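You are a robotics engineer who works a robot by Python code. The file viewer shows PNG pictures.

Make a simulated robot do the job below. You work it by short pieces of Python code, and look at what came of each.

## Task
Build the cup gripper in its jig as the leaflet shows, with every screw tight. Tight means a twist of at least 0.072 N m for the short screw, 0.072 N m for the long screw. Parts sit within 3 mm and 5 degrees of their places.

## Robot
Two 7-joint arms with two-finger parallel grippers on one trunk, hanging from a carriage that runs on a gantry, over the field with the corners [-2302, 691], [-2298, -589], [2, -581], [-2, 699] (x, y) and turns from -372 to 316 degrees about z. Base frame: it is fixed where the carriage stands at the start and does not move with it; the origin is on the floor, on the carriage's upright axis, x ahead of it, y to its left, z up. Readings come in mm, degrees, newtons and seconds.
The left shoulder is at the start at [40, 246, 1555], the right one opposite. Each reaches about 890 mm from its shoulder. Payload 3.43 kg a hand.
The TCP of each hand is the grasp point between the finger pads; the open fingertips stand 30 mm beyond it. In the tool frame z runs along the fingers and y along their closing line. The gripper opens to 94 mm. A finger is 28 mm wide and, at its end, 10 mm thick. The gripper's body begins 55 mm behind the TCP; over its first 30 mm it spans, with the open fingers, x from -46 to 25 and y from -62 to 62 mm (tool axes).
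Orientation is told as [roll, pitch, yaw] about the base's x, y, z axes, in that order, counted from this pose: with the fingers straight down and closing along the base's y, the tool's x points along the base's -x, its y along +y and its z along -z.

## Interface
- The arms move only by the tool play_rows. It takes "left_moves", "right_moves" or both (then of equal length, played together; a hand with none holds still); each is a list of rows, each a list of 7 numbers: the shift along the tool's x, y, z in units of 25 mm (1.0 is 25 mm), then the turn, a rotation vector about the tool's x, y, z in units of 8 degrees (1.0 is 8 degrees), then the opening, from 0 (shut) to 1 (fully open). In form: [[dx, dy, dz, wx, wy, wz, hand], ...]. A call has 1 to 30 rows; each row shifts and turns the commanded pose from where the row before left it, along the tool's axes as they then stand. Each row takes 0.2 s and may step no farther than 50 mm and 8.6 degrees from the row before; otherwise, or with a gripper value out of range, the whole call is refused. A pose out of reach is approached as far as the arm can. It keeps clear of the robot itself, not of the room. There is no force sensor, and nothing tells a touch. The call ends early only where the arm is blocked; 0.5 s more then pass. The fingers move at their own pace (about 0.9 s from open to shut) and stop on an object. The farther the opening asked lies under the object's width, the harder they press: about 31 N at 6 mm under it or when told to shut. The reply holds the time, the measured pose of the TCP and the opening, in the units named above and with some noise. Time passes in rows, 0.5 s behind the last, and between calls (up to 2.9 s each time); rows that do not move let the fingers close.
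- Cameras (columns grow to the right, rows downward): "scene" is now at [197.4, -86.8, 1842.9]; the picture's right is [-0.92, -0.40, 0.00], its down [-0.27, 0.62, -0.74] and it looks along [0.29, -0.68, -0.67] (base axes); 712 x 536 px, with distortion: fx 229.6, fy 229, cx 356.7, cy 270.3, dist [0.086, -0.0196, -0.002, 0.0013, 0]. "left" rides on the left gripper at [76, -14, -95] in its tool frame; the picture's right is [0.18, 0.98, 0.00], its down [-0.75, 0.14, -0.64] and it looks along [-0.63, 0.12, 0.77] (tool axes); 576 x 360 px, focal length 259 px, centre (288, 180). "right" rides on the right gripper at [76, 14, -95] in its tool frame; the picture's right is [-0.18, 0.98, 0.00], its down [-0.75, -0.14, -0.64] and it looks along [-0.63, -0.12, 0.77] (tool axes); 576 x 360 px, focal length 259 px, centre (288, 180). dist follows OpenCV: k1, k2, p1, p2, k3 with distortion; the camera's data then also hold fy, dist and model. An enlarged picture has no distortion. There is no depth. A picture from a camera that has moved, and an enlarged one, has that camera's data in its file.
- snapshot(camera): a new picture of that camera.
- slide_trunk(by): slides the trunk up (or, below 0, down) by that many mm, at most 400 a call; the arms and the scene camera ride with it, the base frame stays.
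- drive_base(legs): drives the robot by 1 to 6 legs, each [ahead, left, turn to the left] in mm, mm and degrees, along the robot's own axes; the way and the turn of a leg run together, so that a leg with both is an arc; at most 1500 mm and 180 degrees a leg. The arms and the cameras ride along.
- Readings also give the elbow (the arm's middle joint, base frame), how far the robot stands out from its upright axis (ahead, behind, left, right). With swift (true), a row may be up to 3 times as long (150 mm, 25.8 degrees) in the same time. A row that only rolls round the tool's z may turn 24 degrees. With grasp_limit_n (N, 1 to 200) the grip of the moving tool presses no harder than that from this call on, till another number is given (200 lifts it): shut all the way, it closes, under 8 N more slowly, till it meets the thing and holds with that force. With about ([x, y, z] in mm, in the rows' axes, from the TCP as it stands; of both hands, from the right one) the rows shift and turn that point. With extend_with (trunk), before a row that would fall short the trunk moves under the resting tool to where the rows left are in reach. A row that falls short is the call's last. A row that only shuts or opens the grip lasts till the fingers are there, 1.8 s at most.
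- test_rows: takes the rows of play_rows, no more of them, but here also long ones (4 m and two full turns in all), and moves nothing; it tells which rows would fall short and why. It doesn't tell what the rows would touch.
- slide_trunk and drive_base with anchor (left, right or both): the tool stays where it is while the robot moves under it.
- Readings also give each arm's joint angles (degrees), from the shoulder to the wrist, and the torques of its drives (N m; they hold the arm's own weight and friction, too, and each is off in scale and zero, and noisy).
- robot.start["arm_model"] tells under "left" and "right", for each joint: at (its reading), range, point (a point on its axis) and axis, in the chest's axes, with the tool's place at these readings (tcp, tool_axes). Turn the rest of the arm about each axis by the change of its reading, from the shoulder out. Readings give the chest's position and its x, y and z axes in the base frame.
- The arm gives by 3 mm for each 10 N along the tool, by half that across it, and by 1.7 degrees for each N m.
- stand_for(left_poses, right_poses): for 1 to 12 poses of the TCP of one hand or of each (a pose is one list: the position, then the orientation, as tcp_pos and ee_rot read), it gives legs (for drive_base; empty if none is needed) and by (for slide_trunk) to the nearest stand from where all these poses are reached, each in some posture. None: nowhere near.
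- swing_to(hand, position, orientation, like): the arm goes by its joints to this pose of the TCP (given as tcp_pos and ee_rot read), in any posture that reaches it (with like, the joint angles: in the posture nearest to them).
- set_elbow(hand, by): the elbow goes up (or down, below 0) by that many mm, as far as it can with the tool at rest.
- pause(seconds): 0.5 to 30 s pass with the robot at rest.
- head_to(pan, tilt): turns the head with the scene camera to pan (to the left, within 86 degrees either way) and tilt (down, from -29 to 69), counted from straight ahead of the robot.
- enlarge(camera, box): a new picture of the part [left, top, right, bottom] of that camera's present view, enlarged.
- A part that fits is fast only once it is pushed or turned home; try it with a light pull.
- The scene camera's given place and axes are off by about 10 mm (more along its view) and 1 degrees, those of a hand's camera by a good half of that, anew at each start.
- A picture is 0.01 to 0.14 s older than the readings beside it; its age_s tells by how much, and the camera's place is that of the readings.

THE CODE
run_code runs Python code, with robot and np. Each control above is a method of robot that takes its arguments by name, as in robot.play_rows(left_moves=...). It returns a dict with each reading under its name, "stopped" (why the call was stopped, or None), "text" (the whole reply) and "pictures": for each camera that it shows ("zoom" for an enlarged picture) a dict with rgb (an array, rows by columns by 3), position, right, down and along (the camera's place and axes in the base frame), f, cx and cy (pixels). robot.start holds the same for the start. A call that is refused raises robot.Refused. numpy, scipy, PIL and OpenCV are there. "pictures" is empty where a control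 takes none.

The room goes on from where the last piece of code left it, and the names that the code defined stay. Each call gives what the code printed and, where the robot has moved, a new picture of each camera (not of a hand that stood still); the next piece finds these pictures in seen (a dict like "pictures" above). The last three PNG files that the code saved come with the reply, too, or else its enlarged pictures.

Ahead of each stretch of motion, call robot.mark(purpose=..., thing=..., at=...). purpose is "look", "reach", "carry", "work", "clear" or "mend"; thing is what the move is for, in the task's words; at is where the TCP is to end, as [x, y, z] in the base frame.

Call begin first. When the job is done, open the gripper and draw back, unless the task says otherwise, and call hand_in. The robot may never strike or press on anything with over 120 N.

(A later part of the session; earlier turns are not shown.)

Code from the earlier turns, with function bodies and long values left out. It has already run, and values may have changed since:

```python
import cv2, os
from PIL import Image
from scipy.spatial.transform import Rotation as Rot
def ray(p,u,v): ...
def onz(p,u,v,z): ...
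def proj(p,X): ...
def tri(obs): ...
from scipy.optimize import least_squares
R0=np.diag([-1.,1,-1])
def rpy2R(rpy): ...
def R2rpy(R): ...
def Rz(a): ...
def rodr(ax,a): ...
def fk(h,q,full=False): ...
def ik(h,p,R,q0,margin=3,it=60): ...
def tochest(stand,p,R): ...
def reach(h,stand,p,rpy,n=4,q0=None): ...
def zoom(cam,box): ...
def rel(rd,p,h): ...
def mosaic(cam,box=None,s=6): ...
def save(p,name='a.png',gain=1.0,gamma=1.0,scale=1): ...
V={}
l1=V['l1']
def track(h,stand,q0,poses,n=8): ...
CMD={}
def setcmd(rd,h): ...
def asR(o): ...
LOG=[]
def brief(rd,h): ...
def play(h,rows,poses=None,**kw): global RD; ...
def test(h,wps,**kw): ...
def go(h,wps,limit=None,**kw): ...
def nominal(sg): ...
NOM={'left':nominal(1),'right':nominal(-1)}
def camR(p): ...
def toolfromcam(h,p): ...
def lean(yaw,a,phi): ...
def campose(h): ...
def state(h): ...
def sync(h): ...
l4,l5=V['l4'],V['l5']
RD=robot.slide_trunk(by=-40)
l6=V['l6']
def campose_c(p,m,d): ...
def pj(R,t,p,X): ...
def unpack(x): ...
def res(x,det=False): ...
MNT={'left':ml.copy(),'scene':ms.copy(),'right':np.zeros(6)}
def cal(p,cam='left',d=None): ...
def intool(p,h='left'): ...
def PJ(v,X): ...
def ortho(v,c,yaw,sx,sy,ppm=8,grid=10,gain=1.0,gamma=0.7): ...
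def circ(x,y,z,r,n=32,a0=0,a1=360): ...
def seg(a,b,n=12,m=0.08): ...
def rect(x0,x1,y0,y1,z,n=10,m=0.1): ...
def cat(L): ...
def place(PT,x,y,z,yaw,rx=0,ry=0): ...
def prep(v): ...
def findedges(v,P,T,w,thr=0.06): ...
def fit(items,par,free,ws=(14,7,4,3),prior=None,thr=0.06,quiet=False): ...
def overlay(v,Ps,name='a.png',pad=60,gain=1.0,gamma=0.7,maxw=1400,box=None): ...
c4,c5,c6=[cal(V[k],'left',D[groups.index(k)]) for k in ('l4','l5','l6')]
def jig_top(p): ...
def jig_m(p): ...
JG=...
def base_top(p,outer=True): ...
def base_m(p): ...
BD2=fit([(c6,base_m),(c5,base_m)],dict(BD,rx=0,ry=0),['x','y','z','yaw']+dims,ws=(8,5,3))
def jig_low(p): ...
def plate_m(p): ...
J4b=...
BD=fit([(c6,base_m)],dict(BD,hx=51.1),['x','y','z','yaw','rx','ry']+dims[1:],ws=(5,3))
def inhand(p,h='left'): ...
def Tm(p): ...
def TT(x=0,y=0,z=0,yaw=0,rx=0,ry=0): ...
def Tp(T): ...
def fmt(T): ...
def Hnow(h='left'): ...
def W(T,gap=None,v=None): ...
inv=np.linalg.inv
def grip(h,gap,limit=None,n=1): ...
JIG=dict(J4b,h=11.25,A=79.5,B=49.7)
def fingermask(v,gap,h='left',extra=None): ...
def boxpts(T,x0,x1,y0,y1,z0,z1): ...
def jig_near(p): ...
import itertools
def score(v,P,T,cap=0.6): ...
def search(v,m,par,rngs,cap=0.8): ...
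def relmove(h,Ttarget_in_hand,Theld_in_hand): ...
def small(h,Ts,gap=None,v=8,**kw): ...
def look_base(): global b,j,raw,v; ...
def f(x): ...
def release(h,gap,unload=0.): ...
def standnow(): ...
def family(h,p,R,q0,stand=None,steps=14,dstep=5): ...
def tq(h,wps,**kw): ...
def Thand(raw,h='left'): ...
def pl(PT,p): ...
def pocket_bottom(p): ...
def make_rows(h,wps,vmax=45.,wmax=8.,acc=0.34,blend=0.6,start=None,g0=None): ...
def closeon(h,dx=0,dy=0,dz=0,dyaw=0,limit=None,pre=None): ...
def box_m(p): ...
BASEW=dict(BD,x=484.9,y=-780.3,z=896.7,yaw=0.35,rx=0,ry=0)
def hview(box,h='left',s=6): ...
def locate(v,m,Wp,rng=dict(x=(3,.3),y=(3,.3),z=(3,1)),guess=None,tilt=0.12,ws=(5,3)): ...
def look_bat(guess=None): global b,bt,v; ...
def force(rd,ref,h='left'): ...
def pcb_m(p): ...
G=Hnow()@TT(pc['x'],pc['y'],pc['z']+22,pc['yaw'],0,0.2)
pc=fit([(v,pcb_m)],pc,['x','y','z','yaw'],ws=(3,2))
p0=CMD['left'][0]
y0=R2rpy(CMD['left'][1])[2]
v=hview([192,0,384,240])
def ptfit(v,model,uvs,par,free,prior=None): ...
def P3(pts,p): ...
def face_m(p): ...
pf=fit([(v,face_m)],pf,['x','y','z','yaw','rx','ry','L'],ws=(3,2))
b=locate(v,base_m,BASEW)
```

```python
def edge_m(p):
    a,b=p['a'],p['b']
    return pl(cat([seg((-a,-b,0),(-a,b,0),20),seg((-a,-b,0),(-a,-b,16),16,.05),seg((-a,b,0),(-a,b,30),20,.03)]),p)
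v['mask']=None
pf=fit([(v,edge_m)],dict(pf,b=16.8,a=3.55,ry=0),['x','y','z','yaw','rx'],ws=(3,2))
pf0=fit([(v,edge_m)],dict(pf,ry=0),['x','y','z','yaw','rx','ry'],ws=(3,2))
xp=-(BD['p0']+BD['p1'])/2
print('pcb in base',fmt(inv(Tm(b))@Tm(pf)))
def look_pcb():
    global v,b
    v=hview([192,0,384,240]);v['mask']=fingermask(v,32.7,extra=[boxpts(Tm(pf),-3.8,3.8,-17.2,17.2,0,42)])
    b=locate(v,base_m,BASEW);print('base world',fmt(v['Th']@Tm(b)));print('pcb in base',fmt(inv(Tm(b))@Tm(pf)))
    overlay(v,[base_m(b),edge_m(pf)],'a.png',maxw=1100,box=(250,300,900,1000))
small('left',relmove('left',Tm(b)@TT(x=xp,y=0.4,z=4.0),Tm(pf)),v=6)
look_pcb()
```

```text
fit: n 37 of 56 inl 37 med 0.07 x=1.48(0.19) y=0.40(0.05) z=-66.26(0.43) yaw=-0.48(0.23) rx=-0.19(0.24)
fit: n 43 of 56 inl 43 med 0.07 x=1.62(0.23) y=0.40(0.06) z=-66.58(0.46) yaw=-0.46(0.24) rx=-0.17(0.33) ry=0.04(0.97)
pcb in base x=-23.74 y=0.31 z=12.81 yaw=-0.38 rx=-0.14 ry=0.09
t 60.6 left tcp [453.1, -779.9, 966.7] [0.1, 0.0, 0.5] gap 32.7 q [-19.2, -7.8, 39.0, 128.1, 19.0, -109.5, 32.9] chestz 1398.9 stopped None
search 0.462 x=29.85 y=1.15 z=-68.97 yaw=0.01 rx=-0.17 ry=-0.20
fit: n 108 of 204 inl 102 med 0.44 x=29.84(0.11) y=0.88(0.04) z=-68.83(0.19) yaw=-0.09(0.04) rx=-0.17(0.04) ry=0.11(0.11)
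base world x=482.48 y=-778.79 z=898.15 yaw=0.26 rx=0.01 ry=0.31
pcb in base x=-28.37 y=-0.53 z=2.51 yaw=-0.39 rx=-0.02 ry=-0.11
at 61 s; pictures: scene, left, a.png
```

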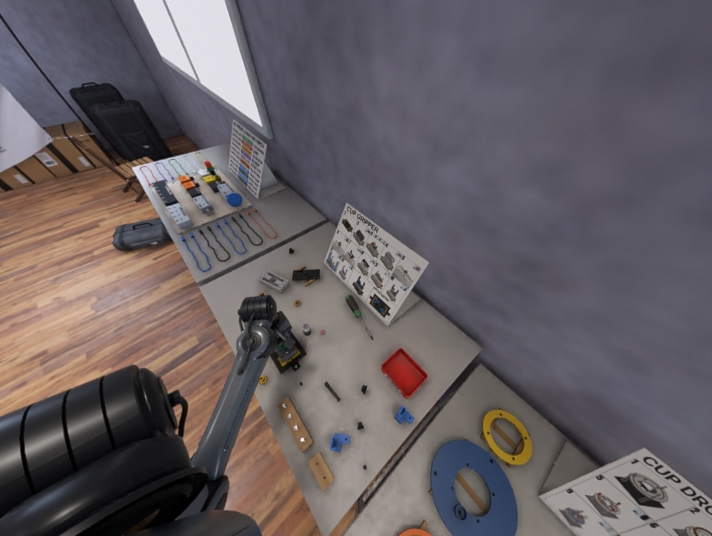

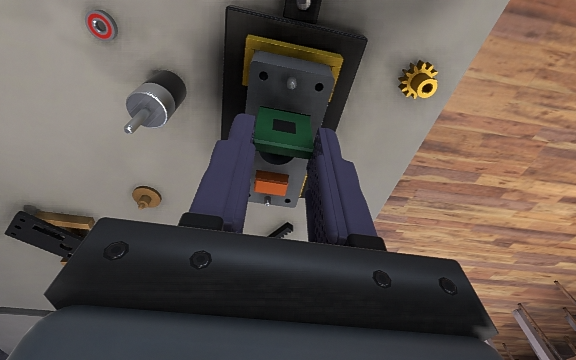

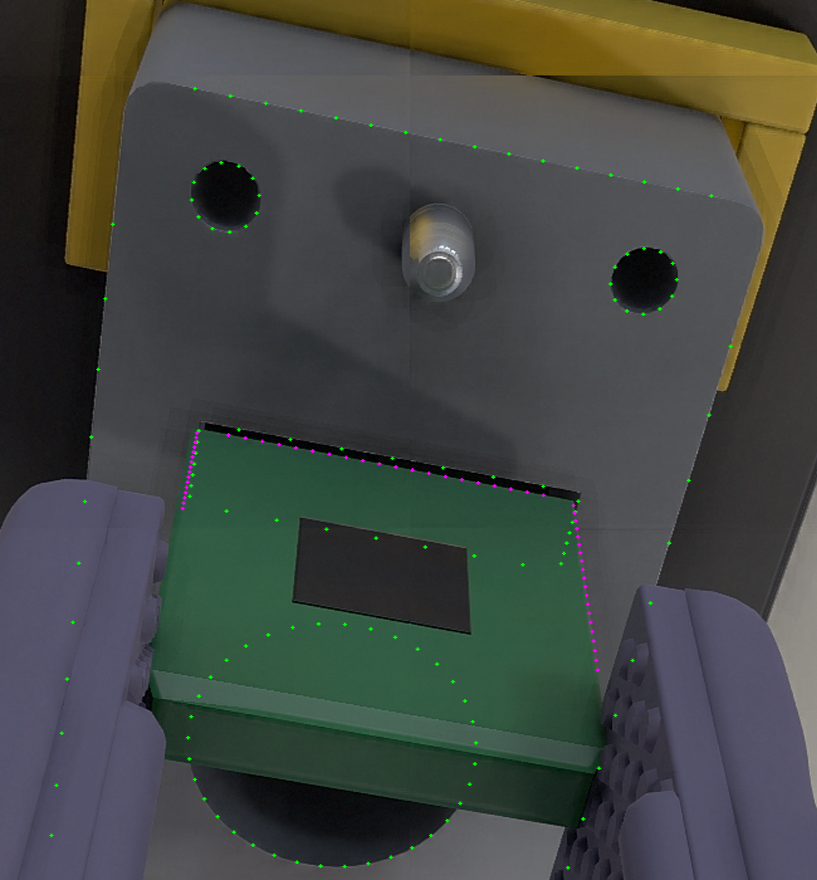

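```python
ref=RD
small('left',[relmove('left',Tm(b)@TT(x=xp+0.2,y=-0.1,z=2.6),Tm(pf)),relmove('left',Tm(b)@TT(x=xp+0.2,y=-0.1,z=-4),Tm(pf))],v=2.5)
print('F',force(RD,ref));look_pcb()
```

```text
t 61.8 left tcp [453.3, -780.0, 962.6] [0.1, 0.1, 0.8] gap 32.7 q [-19.1, -8.1, 39.2, 127.5, 19.2, -108.8, 32.9] chestz 1399.0 stopped None
F [-1.93  0.53  7.05]
search 0.453 x=29.41 y=-0.24 z=-65.10 yaw=-0.42 rx=-0.15 ry=-0.08
fit: n 103 of 204 inl 88 med 0.36 x=29.31(0.06) y=-0.29(0.04) z=-64.81(0.11) yaw=-0.58(0.04) rx=-0.14(0.04) ry=-0.06(0.05)
base world x=484.21 y=-780.36 z=898.29 yaw=0.20 rx=0.00 ry=0.01
pcb in base x=-27.84 y=0.41 z=-1.41 yaw=0.10 rx=-0.05 ry=0.06
at 62 s; pictures: scene, left, a.png
```

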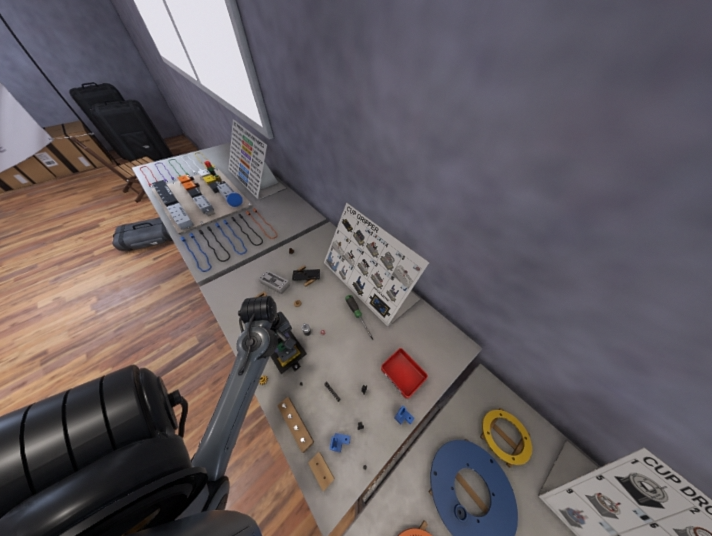

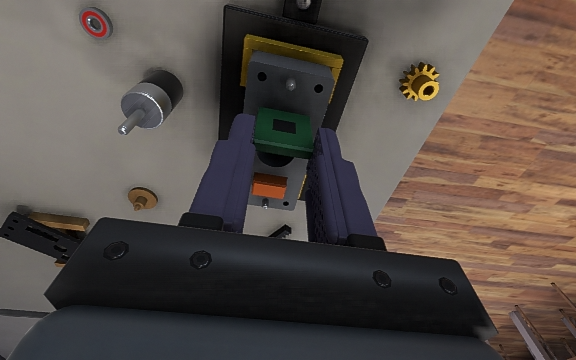

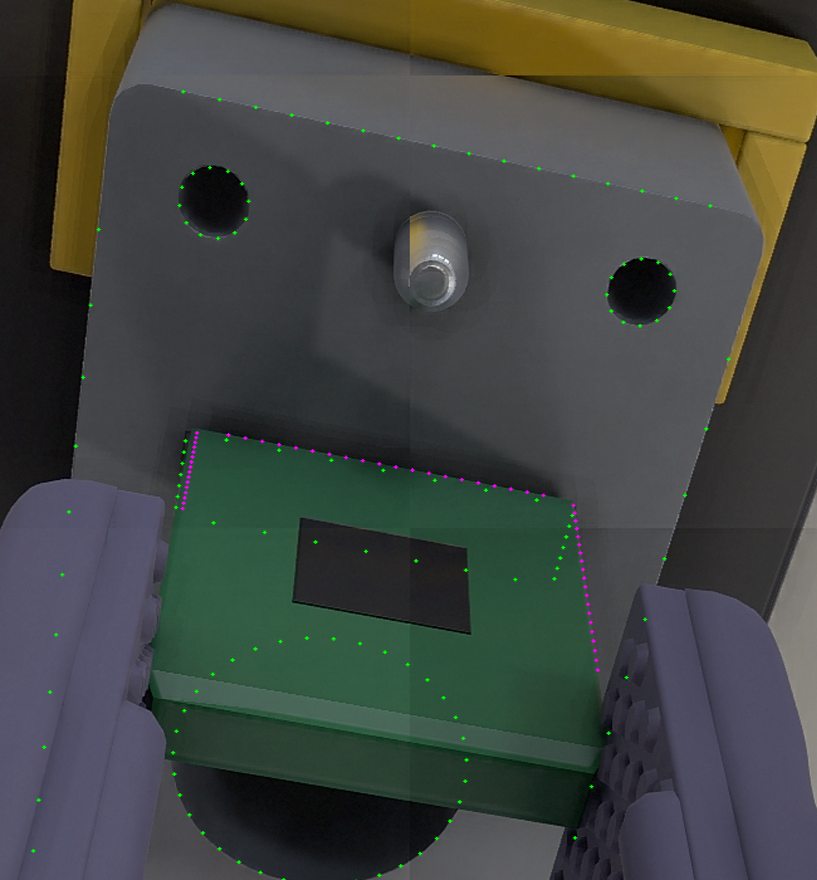

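```python
robot.mark(purpose='mend',thing='green circuit board into its slot',at=[456,-780,955])
v['mask']=None
pf=fit([(v,edge_m)],dict(pf,x=-0.15,z=-62.6,b=16.4,a=3.45),['x','y','b','yaw','rx'],ws=(3,2))
e=Tp(inv(Tm(b))@Tm(pf));print(fmt(e))
dx,dy=xp-e['x'],-e['y']
H=Hnow()
small('left',[H@TT(z=3.4),H@TT(dx,dy,3.4),H@TT(dx,dy,-4)],v=2.5)
print('F',force(RD,ref));look_pcb()
```

```text
fit: n 41 of 56 inl 41 med 0.07 x=-0.32(0.03) y=0.18(0.06) b=16.43(0.03) yaw=-0.33(0.22) rx=0.12(0.28)
x=-29.64 y=0.16 z=2.24 yaw=0.25 rx=0.26 ry=0.06
t 63.6 left tcp [455.2, -779.1, 955.2] [0.1, 0.0, 0.8] gap 32.7 q [-18.9, -8.5, 39.7, 126.5, 19.4, -107.7, 32.1] chestz 1398.9 stopped None
F [-0.62 -1.04 -1.22]
search 0.431 x=27.29 y=-0.64 z=-58.54 yaw=-0.49 rx=-0.08 ry=-0.15
fit: n 99 of 204 inl 91 med 0.41 x=27.18(0.10) y=-0.91(0.04) z=-58.17(0.18) yaw=-0.73(0.05) rx=-0.07(0.04) ry=0.11(0.11)
base world x=483.56 y=-778.48 z=897.37 yaw=0.11 rx=0.01 ry=0.26
pcb in base x=-27.50 y=0.74 z=-4.48 yaw=0.40 rx=0.19 ry=-0.11
at 64 s; pictures: scene, left, a.png
```

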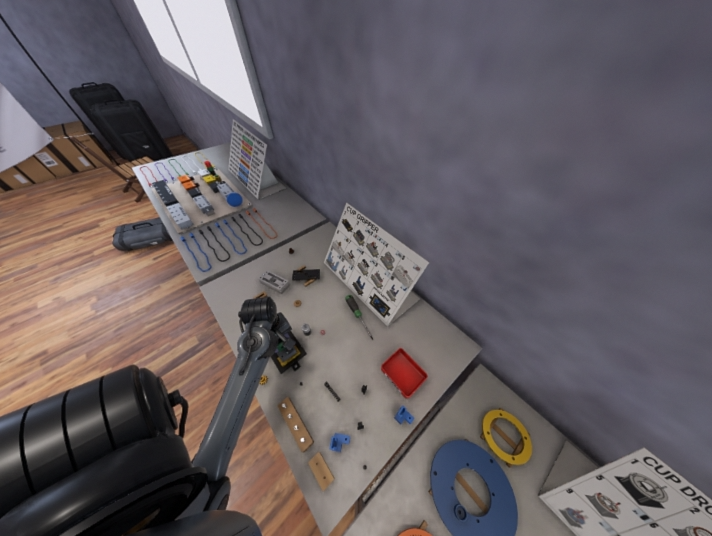

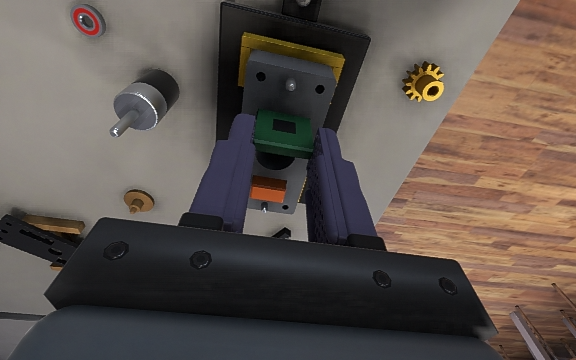

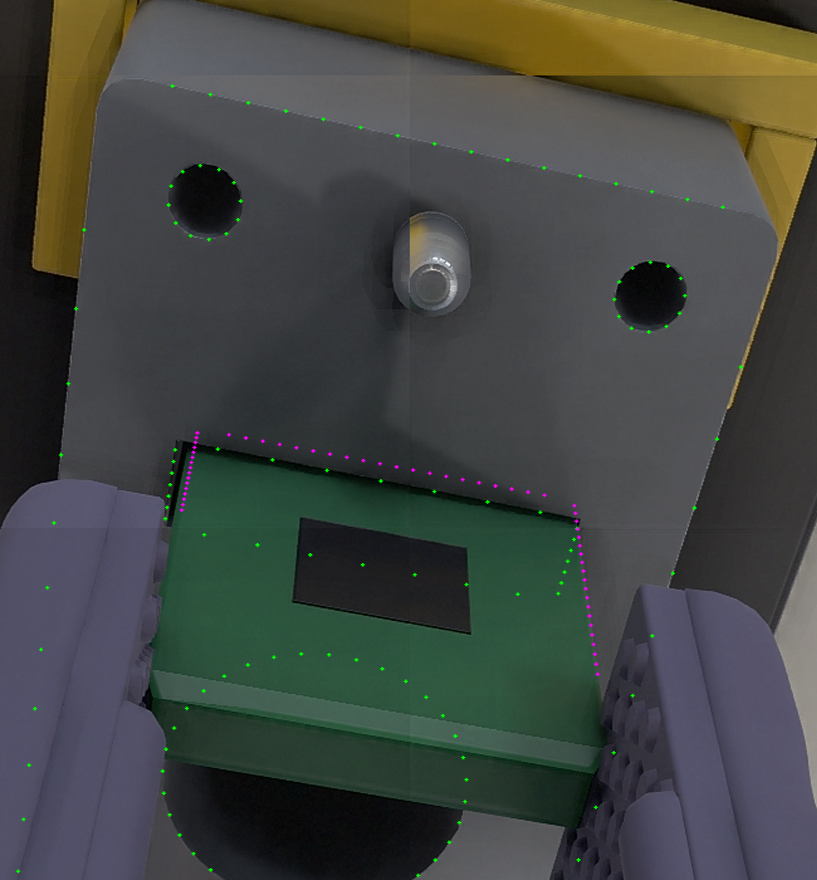

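```python
ALL=[]
def hview(box,h='left',s=6):
    raw=mosaic(h,box,s=s);raw['rd']=RD;raw['h']=h;ALL.append(raw);v=inhand(raw,h);v['Th']=Thand(raw,h);v['raw']=raw;return v
ALL.append(dict(v['raw'],rd=RD,h='left'))
robot.mark(purpose='carry',thing='green circuit board into its slot',at=[456,-780,930])
ref=RD
small('left',Hnow()@TT(x=0.0,y=-0.5,z=-25.2),v=7)
print('F',force(RD,ref))
v=hview([192,0,384,240]);v['mask']=fingermask(v,32.7,extra=[boxpts(Tm(pf),-3.8,3.8,-17.2,17.2,28,42)])
b=locate(v,base_m,BASEW);print('base world',fmt(v['Th']@Tm(b)));print('pcb in base',fmt(inv(Tm(b))@Tm(pf)))
overlay(v,[base_m(b)],'a.png',maxw=1100)
```

```text
t 65.0 left tcp [454.8, -779.5, 931.4] [0.1, 0.0, 0.7] gap 32.7 q [-18.6, -10.0, 39.7, 123.1, 19.7, -103.4, 30.9] chestz 1398.9 stopped None
F [0.46 0.32 0.99]
search 0.451 x=28.03 y=-0.21 z=-34.29 yaw=-0.44 rx=-0.07 ry=-0.07
fit: n 102 of 204 inl 94 med 0.41 x=27.79(0.10) y=-0.20(0.03) z=-33.61(0.15) yaw=-0.59(0.04) rx=-0.06(0.04) ry=0.08(0.10)
base world x=483.44 y=-778.81 z=896.69 yaw=0.20 rx=0.01 ry=0.15
pcb in base x=-28.08 y=0.12 z=-29.03 yaw=0.26 rx=0.18 ry=-0.08
at 65 s; pictures: scene, left, a.png
```

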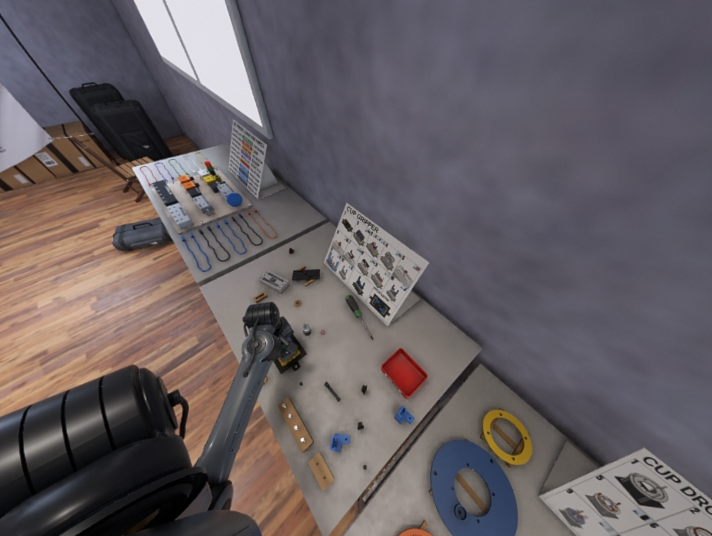

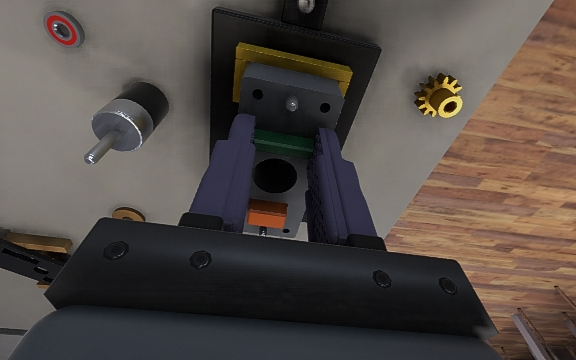

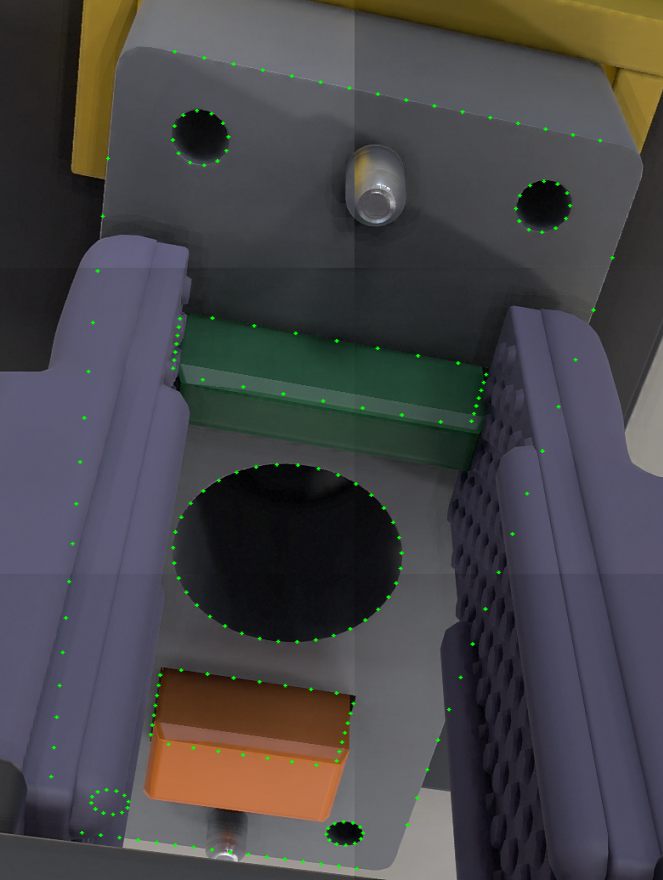

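```python
robot.mark(purpose='clear',thing='green circuit board',at=[456,-780,960])
release('left',46)
sync('left');p0=CMD['left'][0]
robot.mark(purpose='reach',thing='motor',at=[472,-873,917])
go('left',[(p0+[0,0,26],0.5,46,15),([462,-815,966],0.3,46,30),([470,-873,960],0.3,46,30)])
state('left')
v=hview([96,0,576,240]);V['l11']=v['raw'];save(v,'a.png',scale=0.55,gamma=.8)
```

```text
t 65.8 left tcp [454.8, -779.4, 931.3] [0.1, 0.0, 0.7] gap 45.9 q [-18.6, -10.0, 39.8, 123.1, 19.7, -103.4, 30.8] chestz 1398.9 stopped None
t 67.7 left tcp [469.8, -874.0, 957.9] [0.1, 0.1, 0.3] gap 45.9 q [-8.4, 1.9, 32.3, 114.9, 18.1, -109.9, 41.2] chestz 1398.9 stopped None
   cam-tcp [ 471.   -874.11  957.99] [0.07 0.02 0.27] | cmd [ 470. -873.  960.] [0.  0.  0.3]
at 68 s; pictures: scene, left, a.png
```

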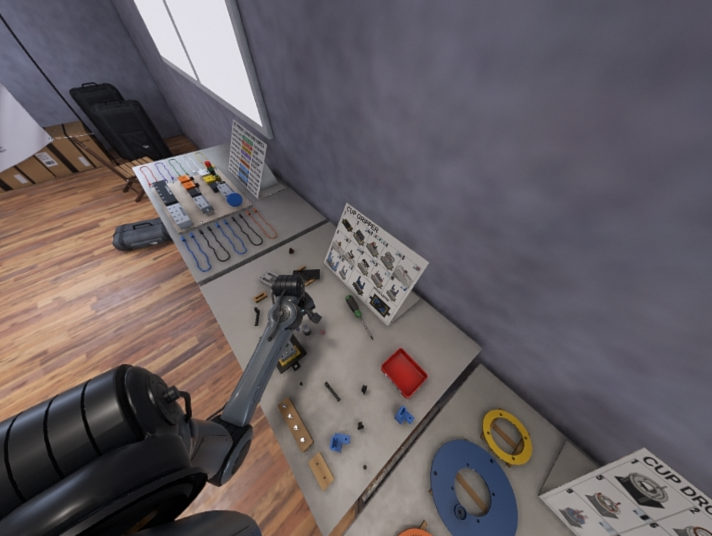

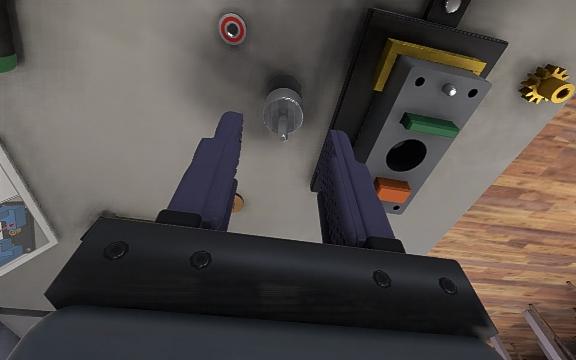

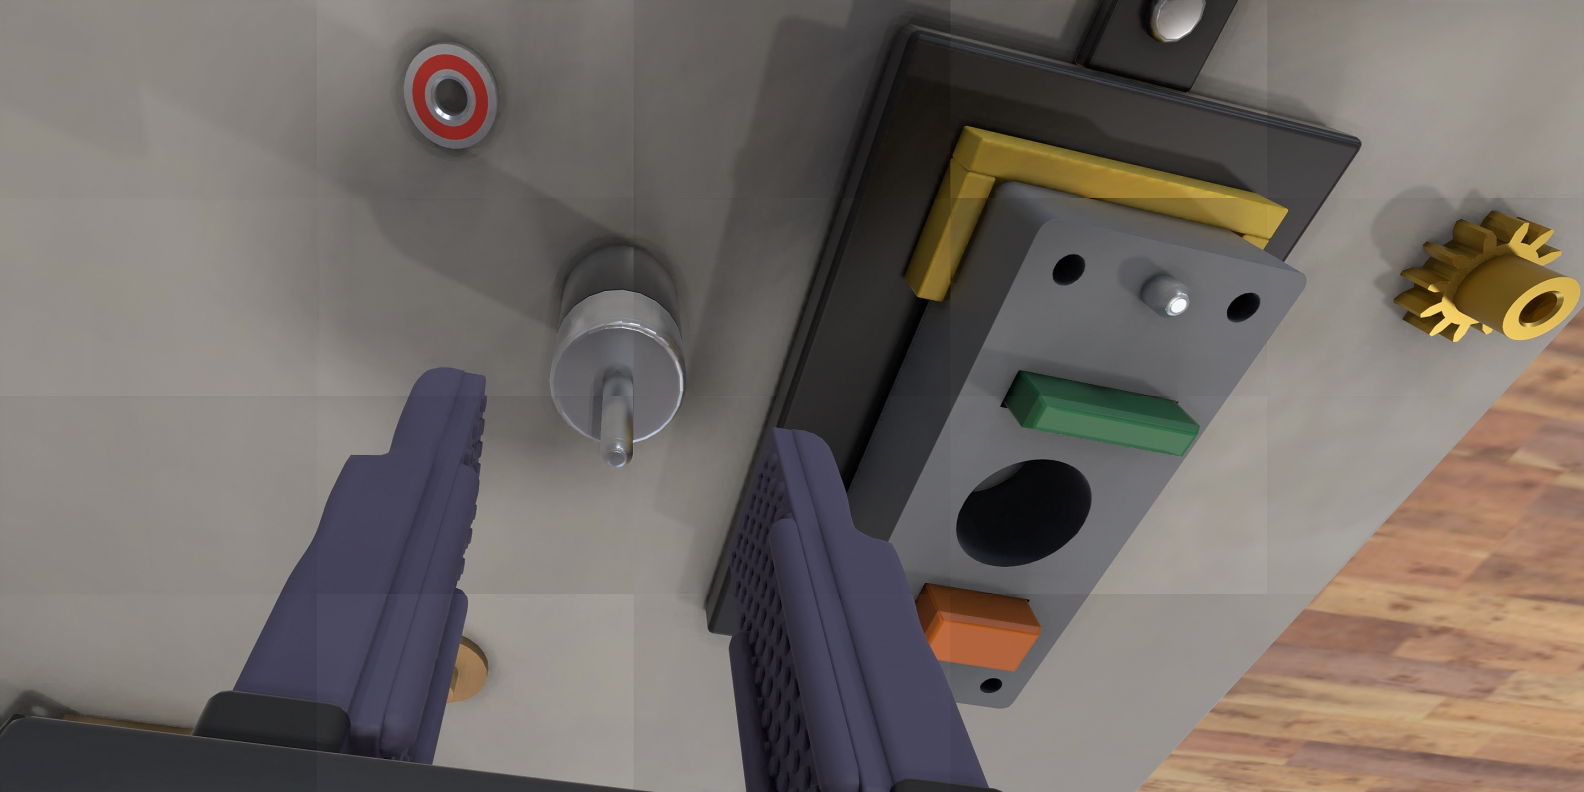

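```python
def addrd(raw,t):
    for h_,c_,rd in LOG:
        if abs(rd['time_s']-t)<0.06: raw['rd']=rd;return
    print('no rd',t)
for k,t in [('l4',17.2),('l5',20.5),('l6',25.5),('l7',34.5),('l8',38.8),('l9',42.0),('l10',54.2)]: addrd(V[k],t)
def mkv(raw,h='left'):
    v=inhand(raw,h);v['Th']=Thand(raw,h);v['raw']=raw;return v
PS=[]   # (raw, object, model points, pixels)
def pseudo(v,name,pts,p):
    uv=PJ(v,P3(pts,p));PS.append((v['raw'],name,np.array(pts,float),uv))
def pseudoW(cv,raw,name,pts,p): PS.append((raw,name,np.array(pts,float),PJ(cv,P3(pts,p))))
bp_all=[(sx*51.1,sy*17.67,0) for sx in(1,-1) for sy in (1,-1)]+[(0,14,0),(0,-14,0)]
bp_near=[(-51.1,17.67,0),(-51.1,-17.67,0),(-20,26,0),(-20,-26,0),(14,0,0),(51.1,17.67,0)]
jp_all=[(sx*63,sy*30,0) for sx in(1,-1) for sy in (1,-1)]+[(35,30,0),(-35,-30,0)]
jp_near=[(-66,33,0),(-66,-33,0),(-40,-33,0),(-70,49,-12),(-70,-49,-12),(-20,-49,-12)]
J4c=fit([(c4,jig_m)],dict(J4b,rx=0,ry=0),['x','y','z','yaw','rx','ry'],ws=(4,3));pseudoW(c4,l4,'jig',jp_all,J4c)
J5c=fit([(c5,jig_m)],dict(JG,rx=0,ry=0),['x','y','z','yaw','rx','ry'],ws=(6,4,3));pseudoW(c5,l5,'jig',jp_all,J5c)
B5=fit([(c5,base_m)],dict(BD,x=BD2['x'],y=BD2['y'],z=886,rx=0,ry=0),['x','y','z','yaw'],ws=(6,4,3));pseudoW(c5,l5,'base0',[(51.1,-17.67,0),(0,-14,0),(37,-13,0),(-23,-17,0),(59,0,0)],B5)
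pseudoW(c6,l6,'base0',bp_all,BD)
for raw in (V['l7'],V['l8'],ALL[0],ALL[1],V['l11']):
    vv=mkv(raw);gap=raw['rd']['left_finger_gap'];vv['mask']=fingermask(vv,gap)
    jj=locate(vv,jig_near,dict(JIG,x=484.8,y=-779.2,z=870.5),rng=dict(x=(2.4,.3),y=(1.8,.3),z=(3,.75)),ws=(4,3));print('  jig',fmt(vv['Th']@Tm(jj)));pseudo(vv,'jig',jp_near,jj)
    if raw is not V['l7']:
        bb=locate(vv,base_m,dict(BASEW,x=484,y=-779.5,z=897.5),rng=dict(x=(2.4,.3),y=(1.8,.3),z=(3,.75)),ws=(4,3));print('  base',fmt(vv['Th']@Tm(bb)),'| in jig',fmt(inv(Tm(jj))@Tm(bb)))
        pseudo(vv,'base1' if raw is not V['l8'] else 'base2',bp_near,bb)
```

```text
fit: n 109 of 124 inl 106 med 0.31 x=484.75(0.13) y=-779.03(0.06) z=871.70(0.20) yaw=0.34(0.05) rx=-0.04(0.15) ry=-0.28(0.09)
fit: n 84 of 124 inl 78 med 0.14 x=484.55(0.14) y=-778.98(0.06) z=872.34(0.17) yaw=0.37(0.05) rx=0.15(0.10) ry=-0.23(0.06)
fit: n 82 of 204 inl 82 med 0.17 x=830.29(0.11) y=-719.96(0.10) z=888.44(0.16) yaw=191.67(0.05)
search 0.732 x=6.92 y=-0.15 z=-57.35 yaw=-0.18 rx=0.20 ry=0.35
fit: n 95 of 106 inl 89 med 0.30 x=6.81(0.03) y=-0.04(0.07) z=-56.64(0.08) yaw=-0.16(0.05) rx=-0.01(0.11) ry=0.36(0.04)
  jig x=485.90 y=-779.68 z=869.72 yaw=0.39 rx=-0.21 ry=0.01
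search 0.624 x=0.51 y=0.29 z=-34.26 yaw=0.26 rx=-0.03 ry=-0.04
fit: n 78 of 106 inl 75 med 0.21 x=0.59(0.02) y=0.29(0.05) z=-33.97(0.07) yaw=0.07(0.04) rx=-0.32(0.09) ry=-0.03(0.05)
  jig x=485.78 y=-779.50 z=870.78 yaw=0.17 rx=-0.29 ry=0.01
search 0.603 x=-0.30 y=0.01 z=-7.26 yaw=0.25 rx=-0.03 ry=-0.04
fit: n 140 of 204 inl 128 med 0.29 x=-0.28(0.03) y=-0.15(0.02) z=-7.14(0.05) yaw=0.11(0.02) rx=-0.04(0.04) ry=0.08(0.06)
  base x=484.92 y=-779.96 z=897.62 yaw=0.21 rx=-0.01 ry=0.12 | in jig x=-0.86 y=-0.59 z=26.84 yaw=0.05 rx=0.28 ry=0.10
search 0.788 x=29.38 y=-0.48 z=-85.79 yaw=-0.49 rx=-0.08 ry=-0.15
fit: n 101 of 106 inl 97 med 0.14 x=29.48(0.03) y=-0.59(0.04) z=-85.93(0.09) yaw=-0.55(0.04) rx=-0.08(0.04) ry=-0.15(0.04)
  jig x=485.78 y=-778.09 z=869.61 yaw=0.30 rx=-0.00 ry=0.01
search 0.500 x=27.60 y=-0.73 z=-58.79 yaw=-0.49 rx=-0.08 ry=-0.15
fit: n 107 of 204 inl 92 med 0.36 x=27.01(0.09) y=-0.93(0.03) z=-57.98(0.15) yaw=-0.74(0.04) rx=-0.07(0.04) ry=0.13(0.08)
  base x=483.40 y=-778.51 z=897.56 yaw=0.10 rx=0.00 ry=0.29 | in jig x=-2.39 y=-0.40 z=27.96 yaw=-0.19 rx=0.01 ry=0.28
search 0.761 x=30.08 y=-0.04 z=-60.54 yaw=-0.43 rx=-0.07 ry=-0.07
fit: n 99 of 106 inl 92 med 0.15 x=30.09(0.02) y=-0.11(0.05) z=-60.79(0.08) yaw=-0.49(0.04) rx=-0.12(0.09) ry=-0.06(0.05)
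  jig x=485.71 y=-778.66 z=869.50 yaw=0.31 rx=-0.05 ry=0.01
search 0.478 x=28.04 y=0.00 z=-34.29 yaw=-0.44 rx=-0.07 ry=-0.07
fit: n 105 of 204 inl 93 med 0.40 x=27.69(0.12) y=-0.21(0.03) z=-33.51(0.16) yaw=-0.57(0.04) rx=-0.07(0.04) ry=0.10(0.10)
  base x=483.34 y=-778.82 z=896.79 yaw=0.22 rx=-0.00 ry=0.17 | in jig x=-2.38 y=-0.18 z=27.29 yaw=-0.08 rx=0.05 ry=0.15
search 0.638 x=14.29 y=93.83 z=-87.61 yaw=0.08 rx=-0.07 ry=-0.02
fit: n 77 of 106 inl 68 med 0.17 x=14.45(0.03) y=93.72(0.07) z=-87.90(0.18) yaw=-0.07(0.04) rx=-0.08(0.04) ry=-0.02(0.04)
  jig x=484.96 y=-780.21 z=870.20 yaw=0.20 rx=-0.00 ry=0.00
search 0.468 x=12.88 y=93.27 z=-62.11 yaw=0.08 rx=-0.07 ry=-0.02
fit: n 118 of 204 inl 115 med 0.24 x=12.68(0.04) y=92.95(0.07) z=-61.60(0.10) yaw=-0.18(0.05) rx=-0.08(0.04) ry=-0.04(0.06)
  base x=483.21 y=-781.03 z=896.51 yaw=0.10 rx=-0.01 ry=-0.02 | in jig x=-1.76 y=-0.81 z=26.30 yaw=-0.10 rx=-0.00 ry=-0.02
at 68 s; pictures: none, as the robot has not moved
```

```python
l7,l8,l9,l10,l11=[V[k] for k in ('l7','l8','l9','l10','l11')]
def full(raw,u,w): return (u,w)
NP={ # natural points, full-resolution pixels of each mosaic
'pin':[(l4,2692,756),(l5,2766,1258),(l7,2874,426),(l8,3086,426),(l11,1541/.55,308/.55)],
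'bear':[(l4,1022,213),(l11,450/.55,96.5/.55),(l1,1541,472)],
'mtip':[(l7,407,745),(l8,122,843),(l11,617/.55,457/.55)],
'boltM':[(l4,2110,238),(l5,3418,870),(l1,1664,263)],
'boltP':[(l4,1724,1149),(l5,2418,396)],
'rackA':[(l5,1736,222),(l10,999.5/.6,143.5/.6)],
}
TIP2=[(94.1,(1177,634),(1,-1)),(94.1,(1187,894),(-1,-1)),(94.1,(2230,822),(1,1)),(94.1,(2126,1046),(-1,1)),(65.7,(1344,662),(1,-1)),(45.9,(1459.6,683.6),(1,-1)),(45.9,(1983.3,780),(1,1)),(32.7,(1531,697),(1,-1)),(32.7,(1912,766),(1,1)),(51.7,(509/.6+576,406/.6),(1,-1)),(51.7,(862/.6+576,470/.6),(1,1))]
l1['rd']={'left_tcp_pos':[-57.3,-789.1,1185.6],'left_ee_rot':[0,-0.1,-89.6]}
views=[]
for x in [p[0] for p in PS]+[o[0] for L in NP.values() for o in L]:
    if not any(x is y for y in views): views.append(x)
vi=lambda x:[i for i,y in enumerate(views) if y is x][0]
objs=['jig','base0','base1','base2'];npn=list(NP)
def Tread(rd,h='left'):
    T=np.eye(4);T[:3,:3]=rpy2R(rd[h+'_ee_rot'])@R0;T[:3,3]=rd[h+'_tcp_pos'];return T
TH=[Thand(x) for x in views];TR=[Tread(x['rd']) for x in views]
def camin(m,h='left'):
    t,Rc=NOM[h];return R0@Rc@Rot.from_rotvec(np.radians(m[3:])).as_matrix(),R0@(t+Rc@m[:3])
def unp(x): return x[:6],x[6:8],x[8:10],x[10:13],x[13:29].reshape(4,4),x[29:29+3*len(npn)].reshape(-1,3),x[29+3*len(npn):].reshape(-1,6)
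def res2(x,det=False):
    m,sc,tp,off,O,X,Dv=unp(x);Rc,tc=camin(m);o=[];dd=[];cams=[]
    for i in range(len(views)):
        Rh=Rot.from_rotvec(np.radians(Dv[i,3:])).as_matrix()@TH[i][:3,:3];th=TH[i][:3,3]+Dv[i,:3];cams.append((Rh@Rc,th+Rh@tc))
        o+=list(Dv[i]/[.6,.6,.6,.08,.08,.08])+list((th+off-TR[i][:3,3])/.6)+list(np.degrees(Rot.from_matrix(Rh@TR[i][:3,:3].T).as_rotvec())/.1)
    for raw,n,pts,uv in PS:
        k=objs.index(n);P=place((pts*sc[int(k>0)],pts),*O[k])[0];e=pj(*cams[vi(raw)],raw,P)-uv;o+=list(e.ravel()/.5);dd.append((n,np.abs(e).max().round(1)))
    for k,n in enumerate(npn):
        for raw,u,w in NP[n]:
            e=pj(*cams[vi(raw)],raw,X[k])[0]-[u,w];o+=list(e/2);dd.append((n,e.round(1)))
    for g,uv,(a,c) in TIP2:
        e=pj(Rc,tc,l6,[-a*tp[0],c*(g/2+tp[1]),-30])[0]-uv;o+=list(e/1.5);dd.append(('tip',e.round(1)))
    o+=list(m/[4,4,4,.5,.5,.5])+list(off/1.5)
    return dd if det else np.array(o)
x0=np.r_[MNT['left'],1,1,13.3,1.1,0,0,0,485,-779,870,.3,832,-718,886,191.5,484,-779.5,897,.2,484,-779.5,897,.2,424.6,-678,872,436,-917,852,472,-873,922,392.8,-779,856,576,-778,857,668,-770,884,np.zeros(6*len(views))]
sol2=least_squares(res2,x0,loss='soft_l1',f_scale=2)
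m,sc,tp,off,O,X,Dv=unp(sol2.x);sd=np.sqrt(np.diag(np.linalg.inv(sol2.jac.T@sol2.jac)))
print('m',m,sd[:6]);print('scale',sc*100,sd[6:8]*100,'tip',tp,'off',off);print(O);print(dict(zip(npn,X)));print(Dv);print(res2(sol2.x,True));print(camin(m)[1],camin(MNT['left'])[1])
```

```text
m [ 1.9   0.46 -2.83  0.14  0.32 -0.44] [0.13 0.13 0.45 0.04 0.05 0.04]
scale [100.24 101.51] [0.12 0.13] tip [13.58  1.03] off [-1.21 -0.02  0.01]
[[ 484.06 -779.33  872.58    0.28]
 [ 833.19 -719.48  886.05  191.55]
 [ 483.15 -779.41  898.05    0.15]
 [ 484.14 -779.69  898.22    0.29]]
{'pin': array([ 424.38, -677.88,  872.73]), 'bear': array([ 434.61, -917.03,  853.66]), 'mtip': array([ 471.22, -873.65,  923.98]), 'boltM': array([ 392.3 , -779.39,  856.88]), 'boltP': array([ 576.31, -778.53,  857.38]), 'rackA': array([ 668.19, -768.71,  878.56])}
[[ 1.1   0.77 -1.36  0.02  0.16 -0.02]
 [ 0.15  0.47 -0.87 -0.07 -0.    0.07]
 [ 0.1  -1.04 -1.43 -0.09  0.   -0.  ]
 [-0.43  0.57  0.6   0.05  0.07 -0.1 ]
 [-0.36  0.34 -0.43  0.13 -0.    0.1 ]
 [-0.49 -0.82  0.57 -0.09 -0.03  0.03]
 [-0.32 -0.52  0.79  0.06  0.01 -0.03]
 [ 0.26  0.58  0.9  -0.03 -0.06  0.02]
 [-0.25 -0.36 -0.05 -0.08  0.01 -0.06]
 [ 0.26 -0.16  0.6   0.04 -0.02 -0.05]]
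[('jig', np.float64(0.5)), ('jig', np.float64(1.0)), ('base0', np.float64(0.1)), ('base0', np.float64(0.4)), ('jig', np.float64(0.4)), ('jig', np.float64(0.6)), ('base2', np.float64(0.4)), ('jig', np.float64(0.7)), ('base1', np.float64(1.0)), ('jig', np.float64(0.6)), ('base1', np.float64(0.7)), ('jig', np.float64(1.2)), ('base1', np.float64(1.1)), ('pin', array([0.7, 2. ])), ('pin', array([-0.7,  3.2])), ('pin', array([ 0.5, -1.5])), ('pin', array([-2.3, -0.3])), ('pin', array([0.2, 0.1])), ('bear', array([1.7, 3.1])), ('bear', array([-1.1, -2.2])), ('bear', array([-1.6,  3. ])), ('mtip', array([1. , 0.2])), ('mtip', array([-0.7, -0.7])), ('mtip', array([-0.2,  0.9])), ('boltM', array([1. , 0.6])), ('boltM', array([ 0.3, -0.6])), ('boltM', array([-1.3,  1.4])), ('boltP', array([0.9, 0.4])), ('boltP', array([ 0.2, -0.5])), ('rackA', array([ 0. , -0.4])), ('rackA', array([0.4, 0. ])), ('tip', array([ 0.1, -1. ])), ('tip', array([-2. ,  0.7])), ('tip', array([-0.5,  0.6])), ('tip', array([ 0.7, -0.6])), ('tip', array([0.1, 1.1])), ('tip', array([-1.6, -0. ])), ('tip', array([-1.1, -2. ])), ('tip', array([1.8, 0.1])), ('tip', array([ 0.7, -0.5])), ('tip', array([0.5, 0.9])), ('tip', array([-0.1,  0.2]))]
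[-77.78 -12.41  97.47] [-76.13 -12.1   94.96]
at 68 s; pictures: none, as the robot has not moved
```

```python
MNT['left']=m.copy()
BD=dict(x=0,y=0,z=0,yaw=0,rx=0,ry=0,hx=52,hy=18,hr=2.82,mr=14.52,b0=22.47,b1=37.56,bw=13.54,p0=23.97,p1=32.05,pw=17.55,L=60.0,W=26.96)
BASEW=dict(BD,x=483.15,y=-779.4,z=898.0,yaw=0.15)
JIG=dict(JIG,x=484.06,y=-779.33,z=872.5,yaw=0.28,rx=0,ry=0,**{k:JIG[k]*1.003 for k in ('a','b','t','e','h','A','B')})
ZT=848.5
def worldview(raw,T,h='left'):
    Rc,tc=camin(MNT[h],h);R=T[:3,:3]@Rc;q={k:x for k,x in raw.items() if k!='_g'};q.update(position=T[:3,3]+T[:3,:3]@tc,R=R,right=R[:,0],down=R[:,1],along=R[:,2]);return q
def baview(raw):
    i=vi(raw);T=np.eye(4);T[:3,:3]=Rot.from_rotvec(np.radians(Dv[i,3:])).as_matrix()@TH[i][:3,:3];T[:3,3]=TH[i][:3,3]+Dv[i,:3];return worldview(raw,T)
w4,w5,w7,w8,w10,w11=[baview(x) for x in (l4,l5,l7,l8,l10,l11)]
def camaz(v,p):
    c=(inv(Tm(p))@np.r_[v['position'],1])[:3];return np.degrees(np.arctan2(c[1],c[0])),np.hypot(c[0],c[1])
def silh(v,p,r,z0,z1,n=10,sides=(1,-1),r1=None):
    az,d=camaz(v,p);t=np.degrees(np.arccos(min(r/d,0.999)));r1=r if r1 is None else r1
    return cat([seg((r*np.cos(a),r*np.sin(a),z0),(r1*np.cos(a),r1*np.sin(a),z1),n) for a in [np.radians(az+s*t) for s in sides]])
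def arc(v,p,r,z,n=16,half=70,far=False):
    az,d=camaz(v,p);az+=180*far;return circ(0,0,z,r,n,az-half,az+half)
def motor_m(v):
    def m(p):  # origin: bottom centre
        return pl(cat([arc(v,p,p['r0'],p['z0'],20),silh(v,p,p['r0'],p['z0']+1,p['z1']-3),arc(v,p,p['r1'],p['z1'],20),silh(v,p,p['r1'],p['z1'],p['z2']-1,6),arc(v,p,p['r1']-.5,p['z2'],24,75,True),silh(v,p,p['rs'],p['z2']+10,p['z3']-3,10)]),p)
    return m
MO=dict(x=471.2,y=-873.65,z=ZT,yaw=0,rx=0,ry=0,r0=13.3,z0=2,r1=13.7,z1=31,z2=47,rs=3,z3=75.5)
def sheet(ims,name='a.png',h=520):
    ims=[cv2.resize(i,(max(1,int(i.shape[1]*h/i.shape[0])),h),interpolation=cv2.INTER_AREA if i.shape[0]>h else cv2.INTER_CUBIC) for i in ims];Image.fromarray(np.hstack(ims)).save(name)
def joint_search(items,par,rngs,cap=0.8):
    keys=list(rngs);best=(-1,None)
    for d in itertools.product(*[np.arange(-r,r+1e-6,s) for r,s in rngs.values()]):
        p=dict(par);p.update({k:par[k]+x for k,x in zip(keys,d)});sc=np.mean([score(v,*m(p),cap) for v,m in items])
        if sc>best[0]:best=(sc,p)
    return best[1]
its=[(w,motor_m(w)) for w in (w7,w8,w11)]
for rg in (dict(z0=(4,.4),r0=(.8,.2)),dict(z1=(6,.4),r1=(.6,.2)),dict(z2=(6,.4))): MO=joint_search(its,MO,rg)
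MO=fit(its,MO,['x','y','r0','z0','r1','z1','z2','rs'],ws=(5,3,2))
sheet([overlay(w,m_(MO),None,pad=50,maxw=700) for w,m_ in its])
```

```text
fit: n 249 of 348 inl 225 med 0.40 x=471.42(0.02) y=-873.79(0.02) r0=13.90(0.02) z0=3.86(0.08) r1=13.89(0.02) z1=31.89(0.07) z2=47.51(0.05) rs=3.01(0.02)
at 68 s; pictures: a.png
```

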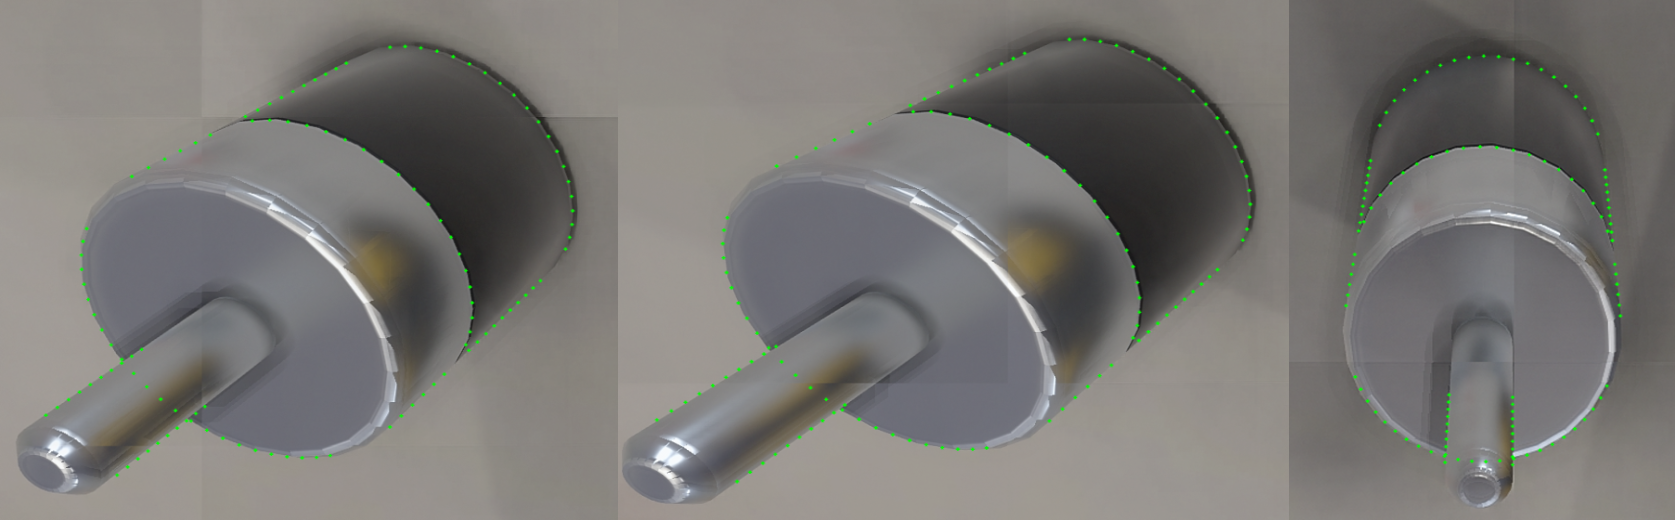

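```python
def locate(v,m,Wp,rng=dict(x=(3,.3),y=(3,.3),z=(3,1)),guess=None,tilt=0.12,ws=(5,3),free=('x','y','z','yaw','rx','ry'),quiet=False):
    g=dict(Wp,**Tp(inv(v['Th'])@Tm(Wp)))
    if guess is not None: g.update({k:guess[k] for k in ('x','y','z')})
    g=joint_search([(v,m)],g,rng)
    return fit([(v,m)],g,list(free),ws=ws,prior={k:tilt for k in ('rx','ry') if k in free},quiet=quiet)
v=mkv(l11);vv=v;vv['mask']=fingermask(v,45.9)
bb=locate(vv,base_m,BASEW);Tw=Tm(BASEW)@inv(Tm(bb));print('hand by housing',fmt(Tw),'| by reading',fmt(v['Th']))
mh=inv(Tw)@TT(MO['x'],MO['y'],ZT,0.3);print(fmt(mh))
sync('left')
G=Hnow()@mh@TT(z=47.5+18)
robot.mark(purpose='reach',thing='motor',at=G[:3,3].round().tolist())
go('left',[W(G,42,14)])
v=hview([192,60,384,240])
mo=joint_search([(v,motor_m(v))],dict(MO,x=0,y=0,z=-65.5),dict(x=(2.4,.3),y=(2.4,.3),z=(1.5,.5)))
mo=fit([(v,motor_m(v))],mo,['x','y','z'],ws=(4,3))
overlay(v,motor_m(v)(mo),'a.png',maxw=800)
```

```text
fit: n 114 of 204 inl 113 med 0.31 x=12.69(0.04) y=94.52(0.08) z=-61.69(0.11) yaw=-0.18(0.05) rx=-0.08(0.04) ry=-0.04(0.05)
hand by housing x=471.04 y=-874.09 z=959.56 yaw=0.33 rx=0.08 ry=0.04 | by reading x=471.00 y=-874.11 z=957.99 yaw=0.27 rx=0.07 ry=0.02
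x=0.46 y=0.13 z=-111.06 yaw=-0.03 rx=-0.08 ry=-0.04
t 69.3 left tcp [469.1, -873.7, 916.1] [0.2, 0.1, 0.3] gap 41.7 q [-8.4, -0.6, 32.8, 109.4, 18.5, -103.0, 39.5] chestz 1398.9 stopped None
fit: n 89 of 116 inl 83 med 0.43 x=1.40(0.07) y=-0.27(0.03) z=-68.04(0.14)
at 69 s; pictures: scene, left, a.png
```

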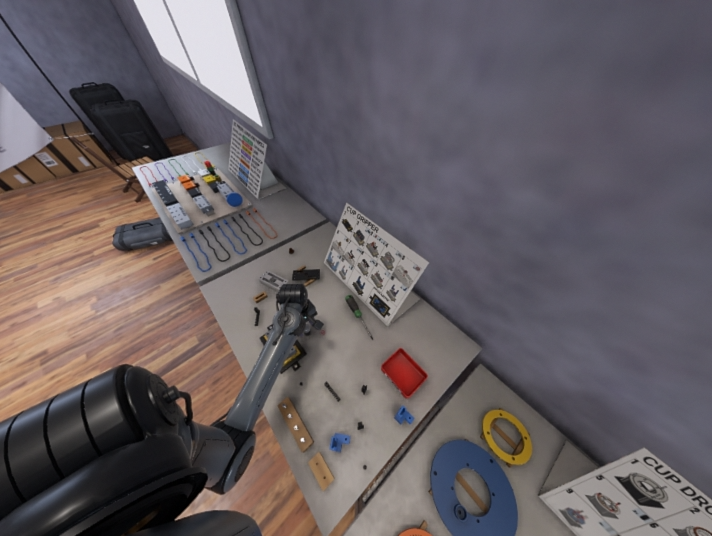

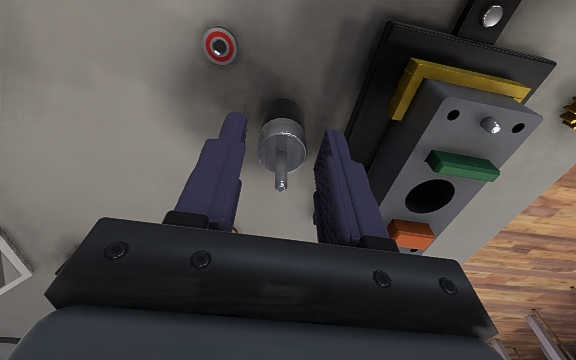

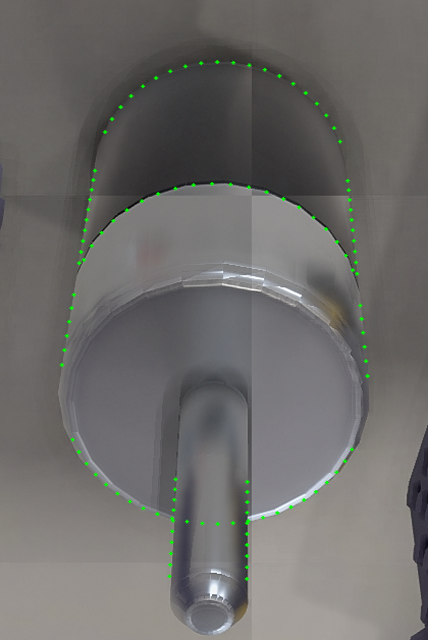

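```python
vv=hview([288,0,576,240]);vv['mask']=fingermask(vv,41.7)
bb=locate(vv,base_m,BASEW);Tw=Tm(BASEW)@inv(Tm(bb));print('motor by housing',fmt(inv(Tw)@TT(MO['x'],MO['y'],ZT,0.3)))
V['l12']=hview([96,0,288,120])['raw'];V['l12']['Tw']=Tw
grip('left',0)
v=hview([192,60,384,240]);v['mask']=fingermask(v,27.5)
mo=fit([(v,motor_m(v))],dict(mo,y=0),['x','y','z'],ws=(6,4,3))
sync('left');p0=CMD['left'][0]
robot.mark(purpose='carry',thing='motor into its pocket',at=[483,-779,935])
go('left',[(p0+[0,0,45],0.3,None,25),([476,-830,986],0.3,None,30),([481.5,-779.5,980],0.2,None,25)])
def look_mo():
    global v,b,mo
    v=hview([192,0,384,240]);v['mask']=fingermask(v,27.5)
    mo=fit([(v,motor_m(v))],mo,['x','y','z'],ws=(4,3))
    v['mask']=fingermask(v,27.5,extra=[P3(np.vstack([circ(0,0,z,14.4)[0] for z in (2,48)]),mo),boxpts(Tm(mo),-4,4,-4,4,40,77)])
    b=locate(v,base_m,BASEW);print('base world',fmt(v['Th']@Tm(b)));print('motor in base',fmt(inv(Tm(b))@Tm(mo)))
    overlay(v,[base_m(b),motor_m(v)(mo)],'a.png',maxw=1100)
look_mo()
```

```text
fit: n 107 of 204 inl 102 med 0.30 x=13.82(0.04) y=94.50(0.08) z=-18.74(0.08) yaw=-0.18(0.05) rx=-0.24(0.04) ry=-0.12(0.04)
motor by housing x=1.66 y=-0.02 z=-67.87 yaw=-0.03 rx=-0.24 ry=-0.12
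t 70.3 left tcp [469.1, -873.6, 916.2] [0.2, 0.1, 0.3] gap 26.8 q [-8.4, -0.5, 32.8, 109.4, 18.5, -103.0, 39.6] chestz 1398.9 stopped None
fit: n 74 of 116 inl 59 med 0.48 x=1.34(0.09) y=-0.11(0.03) z=-68.09(0.17)
t 72.4 left tcp [481.6, -780.1, 978.9] [0.0, 0.1, 0.4] gap 26.8 q [-15.9, -5.3, 43.5, 126.3, 19.6, -112.1, 28.6] chestz 1398.9 stopped None
fit: n 72 of 116 inl 58 med 0.49 x=1.28(0.09) y=-0.12(0.03) z=-67.98(0.17)
fit: n 91 of 204 inl 82 med 0.29 x=0.59(0.04) y=0.62(0.04) z=-80.48(0.16) yaw=-0.12(0.05) rx=0.15(0.04) ry=0.06(0.05)
base world x=482.98 y=-778.90 z=897.45 yaw=0.15 rx=-0.00 ry=0.01
motor in base x=0.68 y=-0.71 z=12.51 yaw=0.12 rx=-0.15 ry=-0.06
at 72 s; pictures: scene, left, a.png
```

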